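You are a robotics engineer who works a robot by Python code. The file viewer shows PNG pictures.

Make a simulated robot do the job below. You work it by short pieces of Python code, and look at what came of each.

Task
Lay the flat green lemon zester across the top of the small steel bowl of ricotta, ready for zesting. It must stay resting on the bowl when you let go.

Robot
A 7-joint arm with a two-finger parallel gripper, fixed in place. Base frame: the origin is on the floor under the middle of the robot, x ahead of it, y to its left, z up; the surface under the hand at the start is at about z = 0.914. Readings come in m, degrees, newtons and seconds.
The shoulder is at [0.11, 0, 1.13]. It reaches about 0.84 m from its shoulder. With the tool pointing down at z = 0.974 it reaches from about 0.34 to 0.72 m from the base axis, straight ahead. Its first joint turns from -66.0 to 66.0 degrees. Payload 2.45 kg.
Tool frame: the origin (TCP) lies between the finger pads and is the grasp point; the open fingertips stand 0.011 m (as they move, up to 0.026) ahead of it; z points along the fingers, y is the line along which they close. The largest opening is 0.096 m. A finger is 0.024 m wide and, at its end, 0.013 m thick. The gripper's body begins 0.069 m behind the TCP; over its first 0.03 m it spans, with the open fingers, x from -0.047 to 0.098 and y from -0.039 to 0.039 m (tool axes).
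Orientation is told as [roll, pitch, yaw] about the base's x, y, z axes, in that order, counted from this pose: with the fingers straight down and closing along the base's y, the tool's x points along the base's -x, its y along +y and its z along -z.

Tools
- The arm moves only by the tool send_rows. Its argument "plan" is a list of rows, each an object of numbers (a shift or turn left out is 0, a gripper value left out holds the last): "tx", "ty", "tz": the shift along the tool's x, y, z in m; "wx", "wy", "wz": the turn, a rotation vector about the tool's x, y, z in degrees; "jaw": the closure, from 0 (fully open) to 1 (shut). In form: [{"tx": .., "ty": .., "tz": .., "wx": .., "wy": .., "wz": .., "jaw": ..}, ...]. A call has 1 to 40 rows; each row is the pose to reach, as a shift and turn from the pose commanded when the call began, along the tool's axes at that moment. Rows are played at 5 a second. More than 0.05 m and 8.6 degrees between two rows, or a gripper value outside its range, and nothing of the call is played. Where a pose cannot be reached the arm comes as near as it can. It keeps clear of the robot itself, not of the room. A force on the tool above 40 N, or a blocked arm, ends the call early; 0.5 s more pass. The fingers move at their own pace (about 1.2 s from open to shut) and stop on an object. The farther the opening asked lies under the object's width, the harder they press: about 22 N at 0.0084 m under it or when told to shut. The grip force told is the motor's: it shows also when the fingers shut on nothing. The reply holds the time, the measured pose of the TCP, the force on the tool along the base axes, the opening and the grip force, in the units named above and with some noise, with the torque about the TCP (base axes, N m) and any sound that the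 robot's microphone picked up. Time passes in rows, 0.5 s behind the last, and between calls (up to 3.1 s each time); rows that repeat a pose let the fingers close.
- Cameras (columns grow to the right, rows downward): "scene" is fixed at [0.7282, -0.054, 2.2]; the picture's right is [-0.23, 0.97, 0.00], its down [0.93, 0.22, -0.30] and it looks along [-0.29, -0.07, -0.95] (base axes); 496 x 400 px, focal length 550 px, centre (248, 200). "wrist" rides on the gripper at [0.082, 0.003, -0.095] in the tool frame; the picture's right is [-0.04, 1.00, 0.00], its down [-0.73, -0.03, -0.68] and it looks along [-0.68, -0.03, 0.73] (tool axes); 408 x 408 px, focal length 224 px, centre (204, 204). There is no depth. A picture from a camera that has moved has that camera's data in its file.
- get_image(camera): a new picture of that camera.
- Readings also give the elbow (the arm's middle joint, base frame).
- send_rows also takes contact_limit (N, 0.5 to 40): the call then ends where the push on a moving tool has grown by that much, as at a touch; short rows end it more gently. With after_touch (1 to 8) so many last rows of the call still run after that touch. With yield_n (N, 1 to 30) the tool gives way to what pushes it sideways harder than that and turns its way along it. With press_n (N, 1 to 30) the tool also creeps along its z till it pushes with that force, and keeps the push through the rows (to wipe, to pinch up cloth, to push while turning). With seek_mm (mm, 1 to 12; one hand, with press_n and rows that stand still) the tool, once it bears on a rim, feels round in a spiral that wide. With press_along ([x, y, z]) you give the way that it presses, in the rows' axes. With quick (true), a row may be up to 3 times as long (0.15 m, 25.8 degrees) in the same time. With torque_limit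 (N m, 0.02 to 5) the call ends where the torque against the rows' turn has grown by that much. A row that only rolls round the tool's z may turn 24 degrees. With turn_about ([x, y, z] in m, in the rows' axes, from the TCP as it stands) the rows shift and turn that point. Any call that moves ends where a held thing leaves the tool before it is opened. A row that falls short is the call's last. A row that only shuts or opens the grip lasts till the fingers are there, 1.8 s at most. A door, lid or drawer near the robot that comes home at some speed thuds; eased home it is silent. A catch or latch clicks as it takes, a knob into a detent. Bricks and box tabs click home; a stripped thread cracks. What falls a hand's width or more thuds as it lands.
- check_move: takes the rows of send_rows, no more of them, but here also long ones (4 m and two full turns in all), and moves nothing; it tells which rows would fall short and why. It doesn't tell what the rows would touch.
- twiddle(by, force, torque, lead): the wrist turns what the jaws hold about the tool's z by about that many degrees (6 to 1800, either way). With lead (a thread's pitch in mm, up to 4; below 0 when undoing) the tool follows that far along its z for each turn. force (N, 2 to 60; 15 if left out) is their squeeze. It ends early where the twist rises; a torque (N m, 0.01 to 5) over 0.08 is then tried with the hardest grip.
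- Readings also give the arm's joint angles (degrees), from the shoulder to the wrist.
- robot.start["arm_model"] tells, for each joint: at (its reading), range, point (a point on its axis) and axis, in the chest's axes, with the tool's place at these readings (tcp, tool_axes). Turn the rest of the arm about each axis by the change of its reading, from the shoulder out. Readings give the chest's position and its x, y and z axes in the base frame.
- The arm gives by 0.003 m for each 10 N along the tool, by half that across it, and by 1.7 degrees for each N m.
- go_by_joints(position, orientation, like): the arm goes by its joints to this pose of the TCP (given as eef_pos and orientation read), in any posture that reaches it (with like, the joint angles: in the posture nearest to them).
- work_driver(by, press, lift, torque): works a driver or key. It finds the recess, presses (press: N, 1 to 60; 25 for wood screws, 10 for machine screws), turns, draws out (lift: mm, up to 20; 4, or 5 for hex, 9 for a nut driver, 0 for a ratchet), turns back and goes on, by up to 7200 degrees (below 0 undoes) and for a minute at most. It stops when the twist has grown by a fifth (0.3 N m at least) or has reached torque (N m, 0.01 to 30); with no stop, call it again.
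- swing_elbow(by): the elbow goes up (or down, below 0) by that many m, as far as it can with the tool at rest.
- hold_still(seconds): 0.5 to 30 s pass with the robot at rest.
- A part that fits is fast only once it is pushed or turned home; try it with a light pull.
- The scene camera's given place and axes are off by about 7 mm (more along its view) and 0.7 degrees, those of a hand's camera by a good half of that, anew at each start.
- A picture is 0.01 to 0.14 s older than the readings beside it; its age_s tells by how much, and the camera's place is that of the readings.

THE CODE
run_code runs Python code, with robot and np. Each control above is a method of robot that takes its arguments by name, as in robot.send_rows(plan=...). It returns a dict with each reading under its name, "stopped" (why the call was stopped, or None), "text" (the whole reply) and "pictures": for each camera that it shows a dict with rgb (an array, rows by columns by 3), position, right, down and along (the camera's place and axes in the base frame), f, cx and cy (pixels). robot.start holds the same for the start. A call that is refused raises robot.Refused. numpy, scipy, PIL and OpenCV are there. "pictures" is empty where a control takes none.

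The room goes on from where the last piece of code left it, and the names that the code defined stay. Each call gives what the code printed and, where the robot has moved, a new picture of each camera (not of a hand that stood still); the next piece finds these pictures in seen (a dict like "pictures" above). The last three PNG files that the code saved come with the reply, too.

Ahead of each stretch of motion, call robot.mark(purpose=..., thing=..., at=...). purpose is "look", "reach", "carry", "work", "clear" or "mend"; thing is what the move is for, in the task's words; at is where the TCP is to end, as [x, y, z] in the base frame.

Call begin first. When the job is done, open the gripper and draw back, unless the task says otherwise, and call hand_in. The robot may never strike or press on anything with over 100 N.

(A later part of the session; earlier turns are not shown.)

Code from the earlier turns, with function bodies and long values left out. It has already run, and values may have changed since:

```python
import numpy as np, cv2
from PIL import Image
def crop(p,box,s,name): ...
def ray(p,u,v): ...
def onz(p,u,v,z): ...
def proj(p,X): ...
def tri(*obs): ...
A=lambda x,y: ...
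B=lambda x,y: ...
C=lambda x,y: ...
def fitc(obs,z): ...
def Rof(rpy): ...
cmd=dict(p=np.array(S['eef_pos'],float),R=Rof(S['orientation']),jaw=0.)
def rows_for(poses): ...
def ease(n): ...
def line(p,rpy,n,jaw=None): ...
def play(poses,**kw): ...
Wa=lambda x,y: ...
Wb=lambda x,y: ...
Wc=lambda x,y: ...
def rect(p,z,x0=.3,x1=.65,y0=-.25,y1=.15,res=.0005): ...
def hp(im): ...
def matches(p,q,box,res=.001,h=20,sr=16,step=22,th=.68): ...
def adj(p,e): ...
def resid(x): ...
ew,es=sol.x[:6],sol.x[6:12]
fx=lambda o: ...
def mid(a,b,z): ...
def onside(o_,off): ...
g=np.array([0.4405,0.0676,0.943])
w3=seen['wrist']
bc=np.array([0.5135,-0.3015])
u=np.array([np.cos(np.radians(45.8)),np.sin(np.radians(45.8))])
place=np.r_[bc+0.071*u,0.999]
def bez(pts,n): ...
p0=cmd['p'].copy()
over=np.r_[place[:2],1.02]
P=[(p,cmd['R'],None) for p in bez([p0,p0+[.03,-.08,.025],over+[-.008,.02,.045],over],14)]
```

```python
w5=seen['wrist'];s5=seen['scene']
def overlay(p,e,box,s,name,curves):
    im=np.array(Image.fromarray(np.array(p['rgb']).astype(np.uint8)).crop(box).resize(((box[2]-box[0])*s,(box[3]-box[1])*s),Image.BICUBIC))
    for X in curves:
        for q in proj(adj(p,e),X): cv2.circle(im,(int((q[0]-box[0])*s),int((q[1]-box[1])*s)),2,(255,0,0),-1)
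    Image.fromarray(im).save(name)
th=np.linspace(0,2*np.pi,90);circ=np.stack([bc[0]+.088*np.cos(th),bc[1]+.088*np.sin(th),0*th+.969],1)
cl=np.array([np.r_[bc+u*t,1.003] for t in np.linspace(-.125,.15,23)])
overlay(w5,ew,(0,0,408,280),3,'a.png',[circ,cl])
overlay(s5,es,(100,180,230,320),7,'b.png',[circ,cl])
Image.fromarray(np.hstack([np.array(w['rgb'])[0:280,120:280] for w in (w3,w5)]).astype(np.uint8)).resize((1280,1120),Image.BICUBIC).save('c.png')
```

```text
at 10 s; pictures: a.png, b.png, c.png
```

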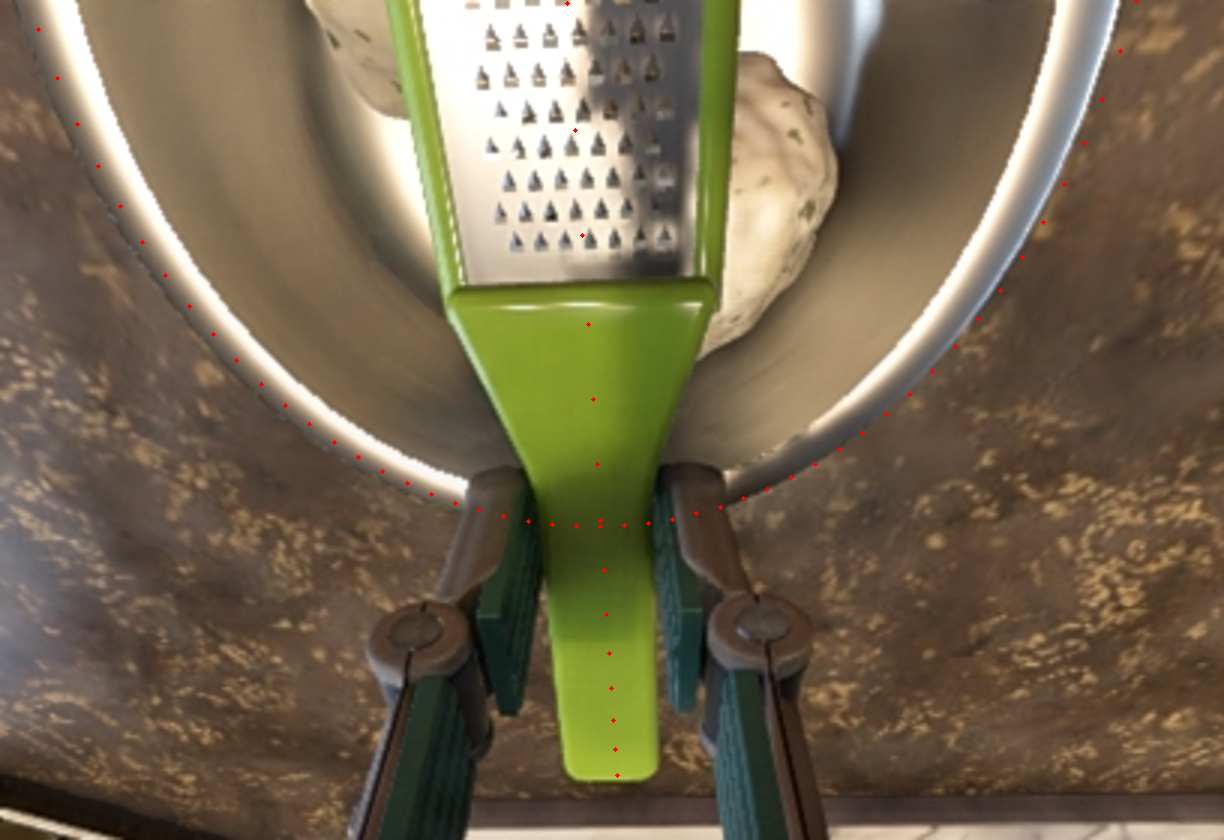

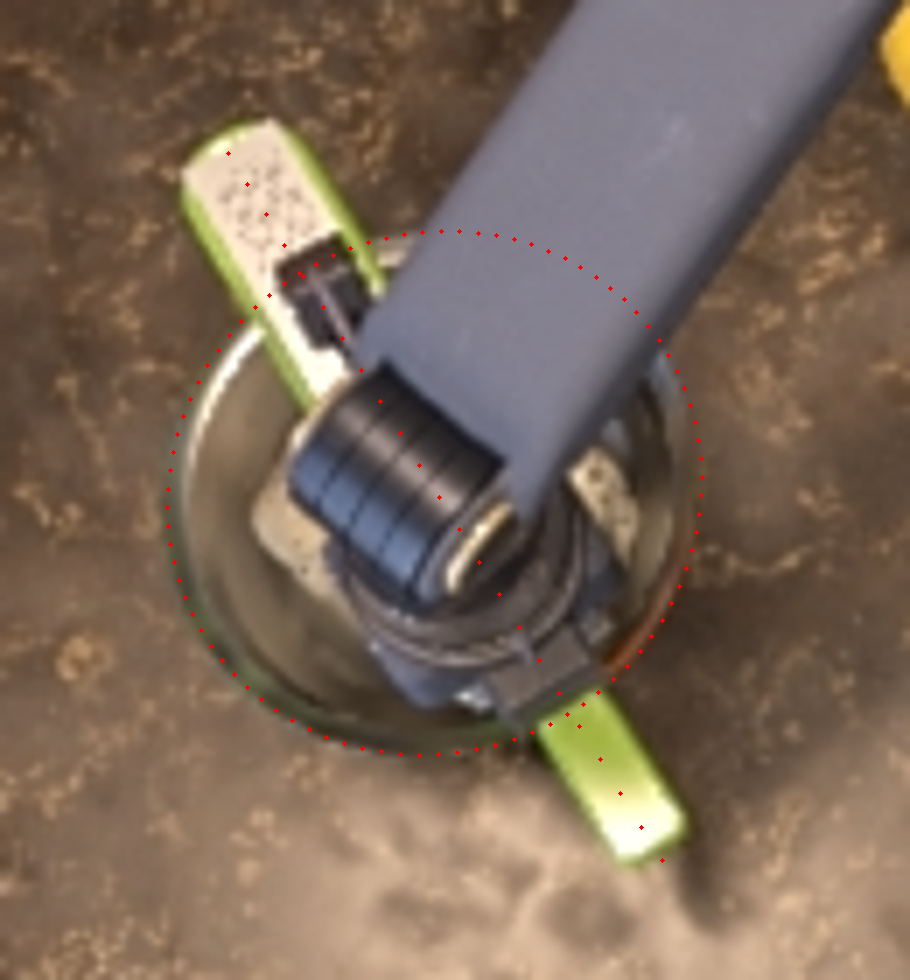

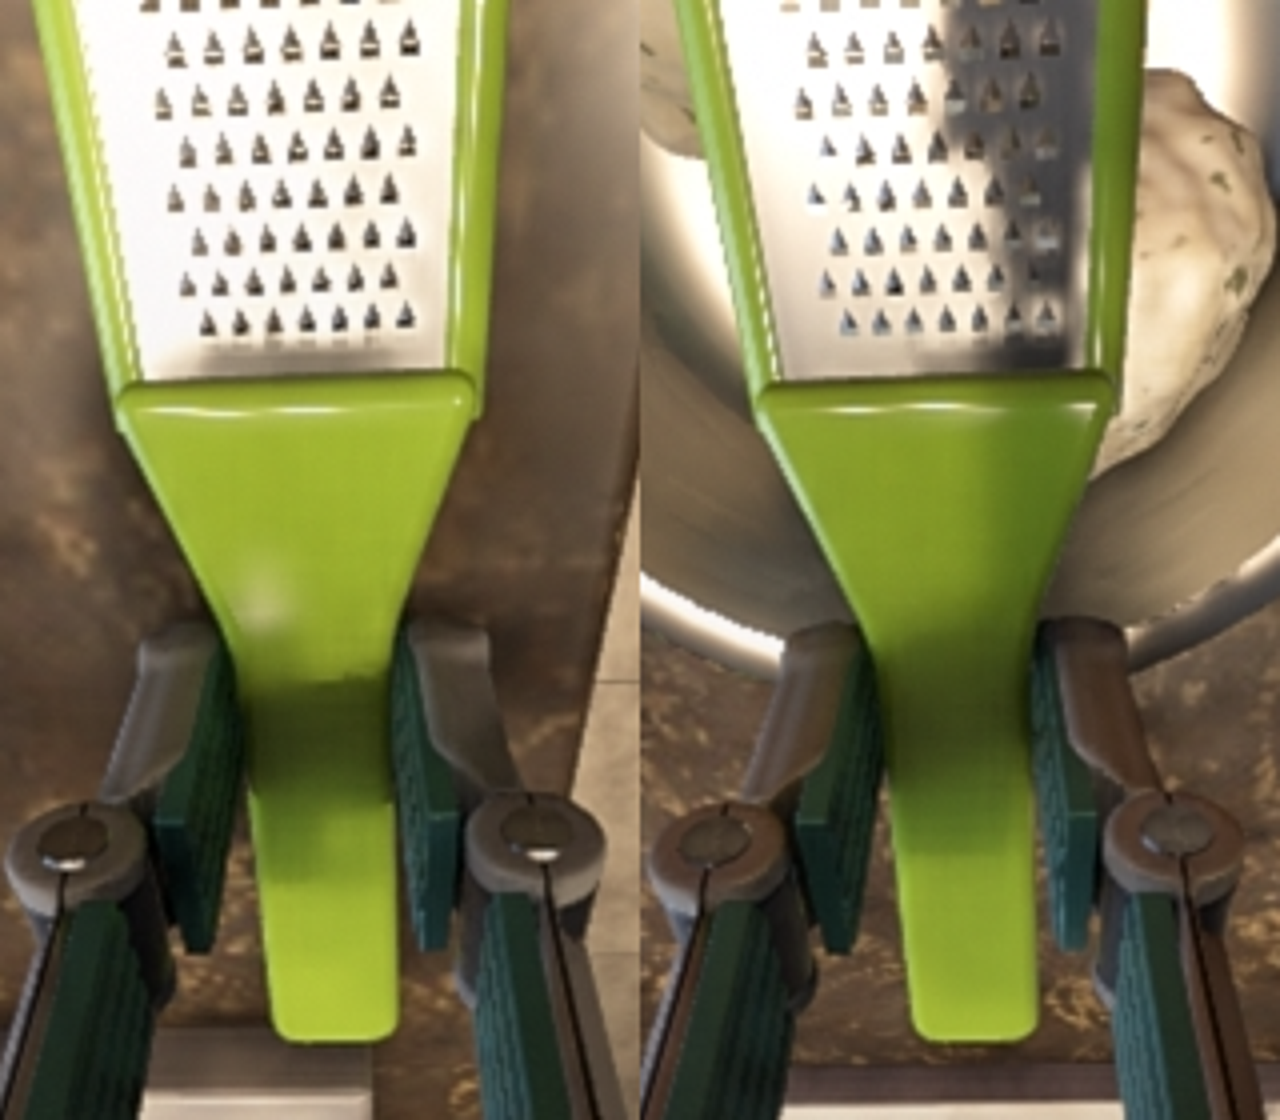

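```python
zs=[1.016,1.011,1.007,1.004]+list(np.arange(1.0025,0.9915,-.001))
P=[(np.r_[place[:2],z],cmd['R'],None) for z in zs]
robot.mark(purpose="carry",thing="flat green lemon zester",at=place.tolist())
r6=play(P,contact_limit=2.5)
```

```text
t: 12.6
eef_pos: [0.5635, -0.2514, 1.0001]
orientation: [0.0, 0.0, 45.7]
contact_force: [0.1, 1.0, 0.1]
torque: [0.02, -0.06, 0.01]
opening: 0.0242
grasp_force: 22.3
joint angles: [32.0, 44.4, 5.0, 75.6, -4.0, 60.1, -72.1]
elbow: [0.3174, -0.128, 1.3426]
joints allow a turn about the tool's z of: [280.0, -130.0]
chest position: [0.1101, 0.0003, 1.1307]
chest axes: [[1.0, 0.0, 0.0], [0.0, 1.0, 0.0], [0.0, 0.0, 1.0]]
stopped in row 10: the force on the tool changed by as much as was asked; the commanded pose now lies on the row's line, as far along as the tool got
at 13 s; pictures: scene, wrist
```

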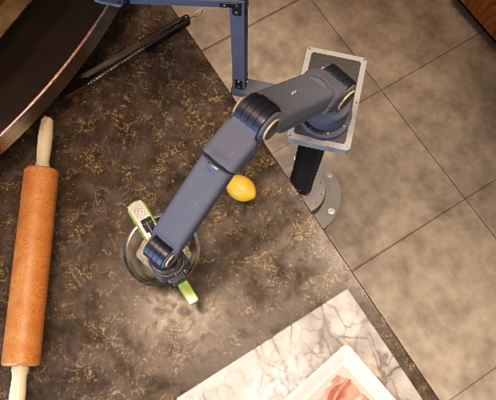

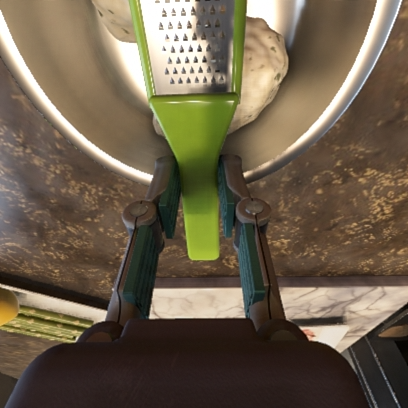

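```python
p0=cmd['p'].copy();R=cmd['R'].copy();end=np.array([0.51,-0.19,1.15])
robot.mark(purpose="clear",thing="flat green lemon zester",at=end.tolist())
r7=play([(p0,R,0.68),(p0,R,0.45)])
if r7['opening']>0.045 and not r7['stopped']:
    r8=play([(p,R,0.45*(1-min(1,max(0,(i-2)/6)))) for i,p in enumerate(bez([p0,p0+[0,0,.07],p0+[0,0,.12],end],9))])
```

```text
t: 14.1
eef_pos: [0.5635, -0.2513, 1.0]
orientation: [0.0, -0.1, 45.7]
contact_force: [-0.9, 0.1, 0.1]
mean force: [0.17, -0.02, -0.03]
torque: [-0.03, 0.01, 0.01]
opening: 0.0532
grasp_force: 0.2
joint angles: [32.0, 44.4, 5.0, 75.6, -4.0, 60.1, -72.1]
elbow: [0.3174, -0.128, 1.3426]
joints allow a turn about the tool's z of: [280.0, -130.0]
chest position: [0.1101, 0.0003, 1.1307]
chest axes: [[1.0, 0.0, 0.0], [0.0, 1.0, 0.0], [0.0, 0.0, 1.0]]
t: 16.3
eef_pos: [0.5087, -0.1903, 1.1508]
orientation: [0.0, -0.1, 45.5]
contact_force: [-0.3, -0.6, 0.0]
torque: [-0.02, -0.01, -0.02]
opening: 0.0955
grasp_force: 0.0
joint angles: [30.3, 22.0, 6.5, 83.4, -2.4, 74.6, -69.2]
elbow: [0.2388, -0.0702, 1.4191]
joints allow a turn about the tool's z of: [290.0, -110.0]
chest position: [0.1101, 0.0003, 1.1307]
chest axes: [[1.0, 0.0, 0.0], [0.0, 1.0, 0.0], [0.0, 0.0, 1.0]]
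at 16 s; pictures: scene, wrist
```

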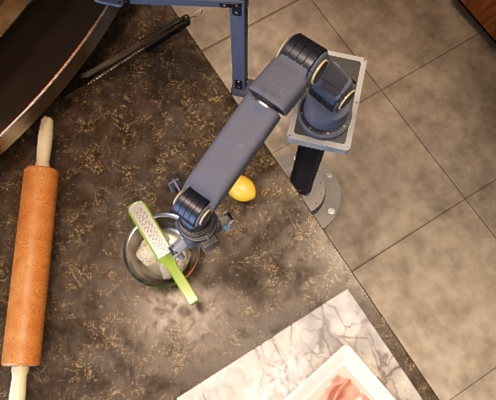

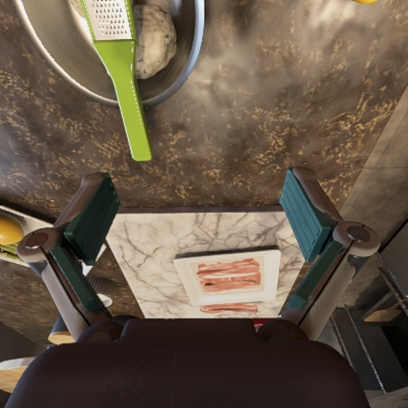

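```python
s8=seen['scene']
q=robot.get_image(camera='scene');s9=q['pictures']['scene'];print(q.get('t'))
w9=robot.get_image(camera='wrist')['pictures']['wrist']
cl=np.array([np.r_[bc+u*t,.984] for t in np.linspace(-.125,.15,23)])
overlay(s8,es,(100,180,230,320),6,'a.png',[circ,cl]);overlay(s9,es,(100,180,230,320),6,'b.png',[circ,cl]);overlay(w9,ew,(0,0,240,180),4,'c.png',[circ,cl])
```

```text
None
at 16 s; pictures: a.png, b.png, c.png
```

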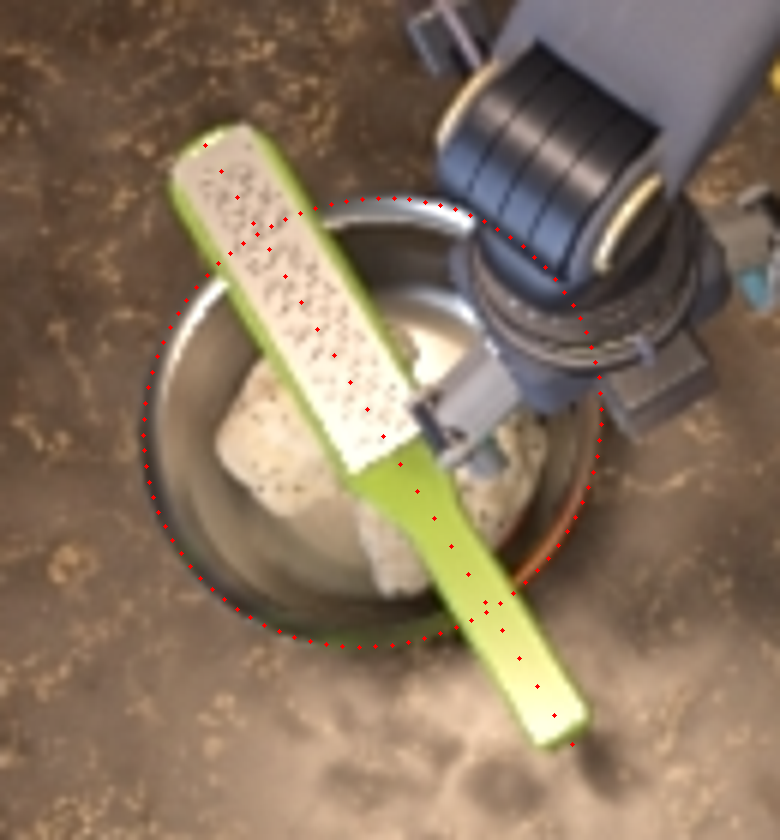

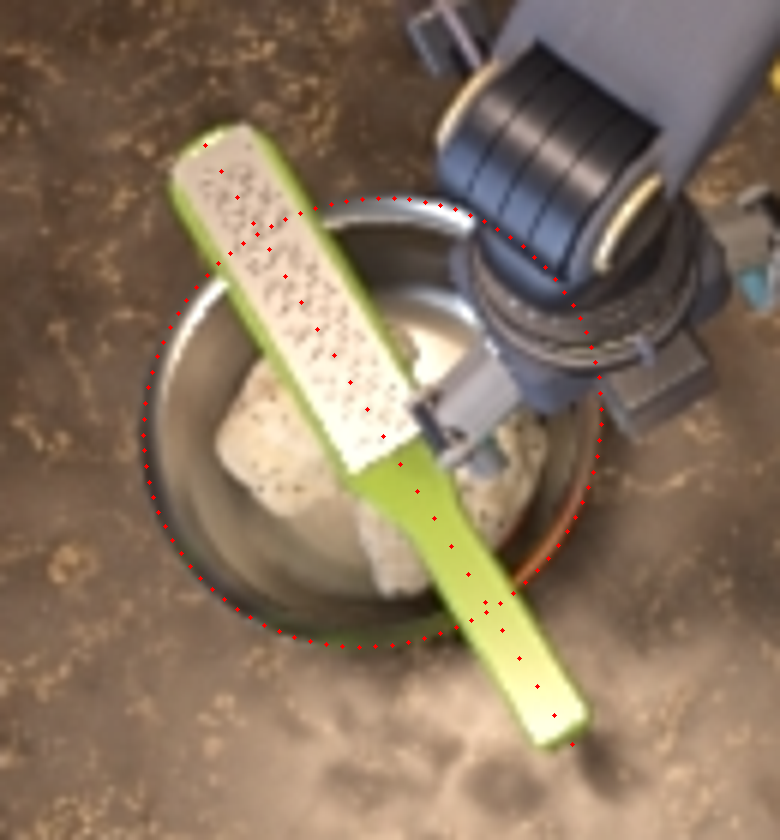

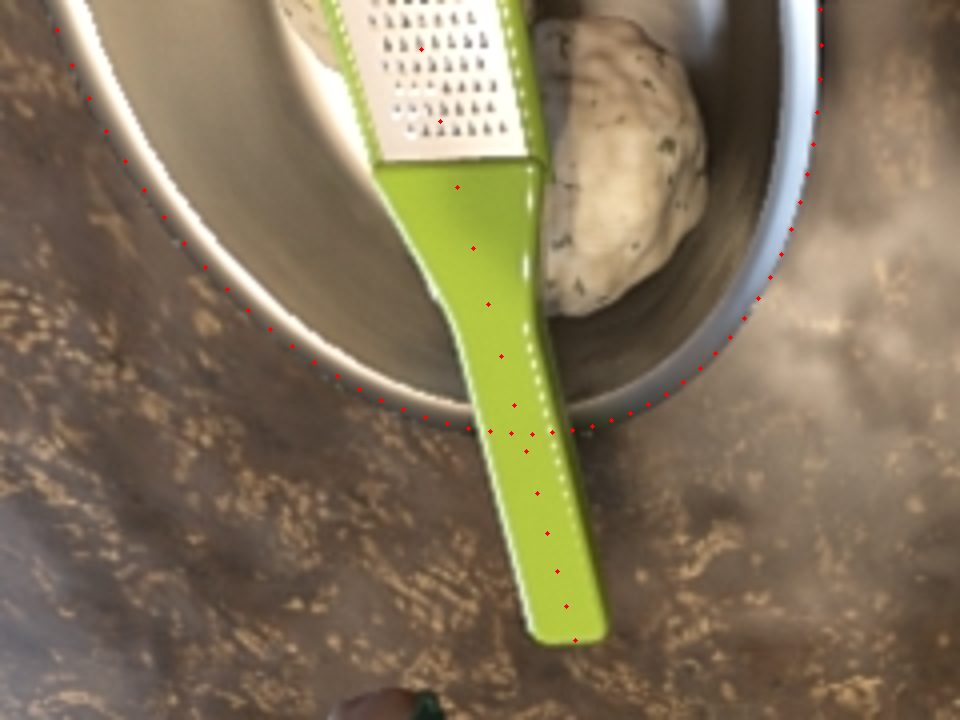

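Request:
hand_in()

```text
Handed in.
```

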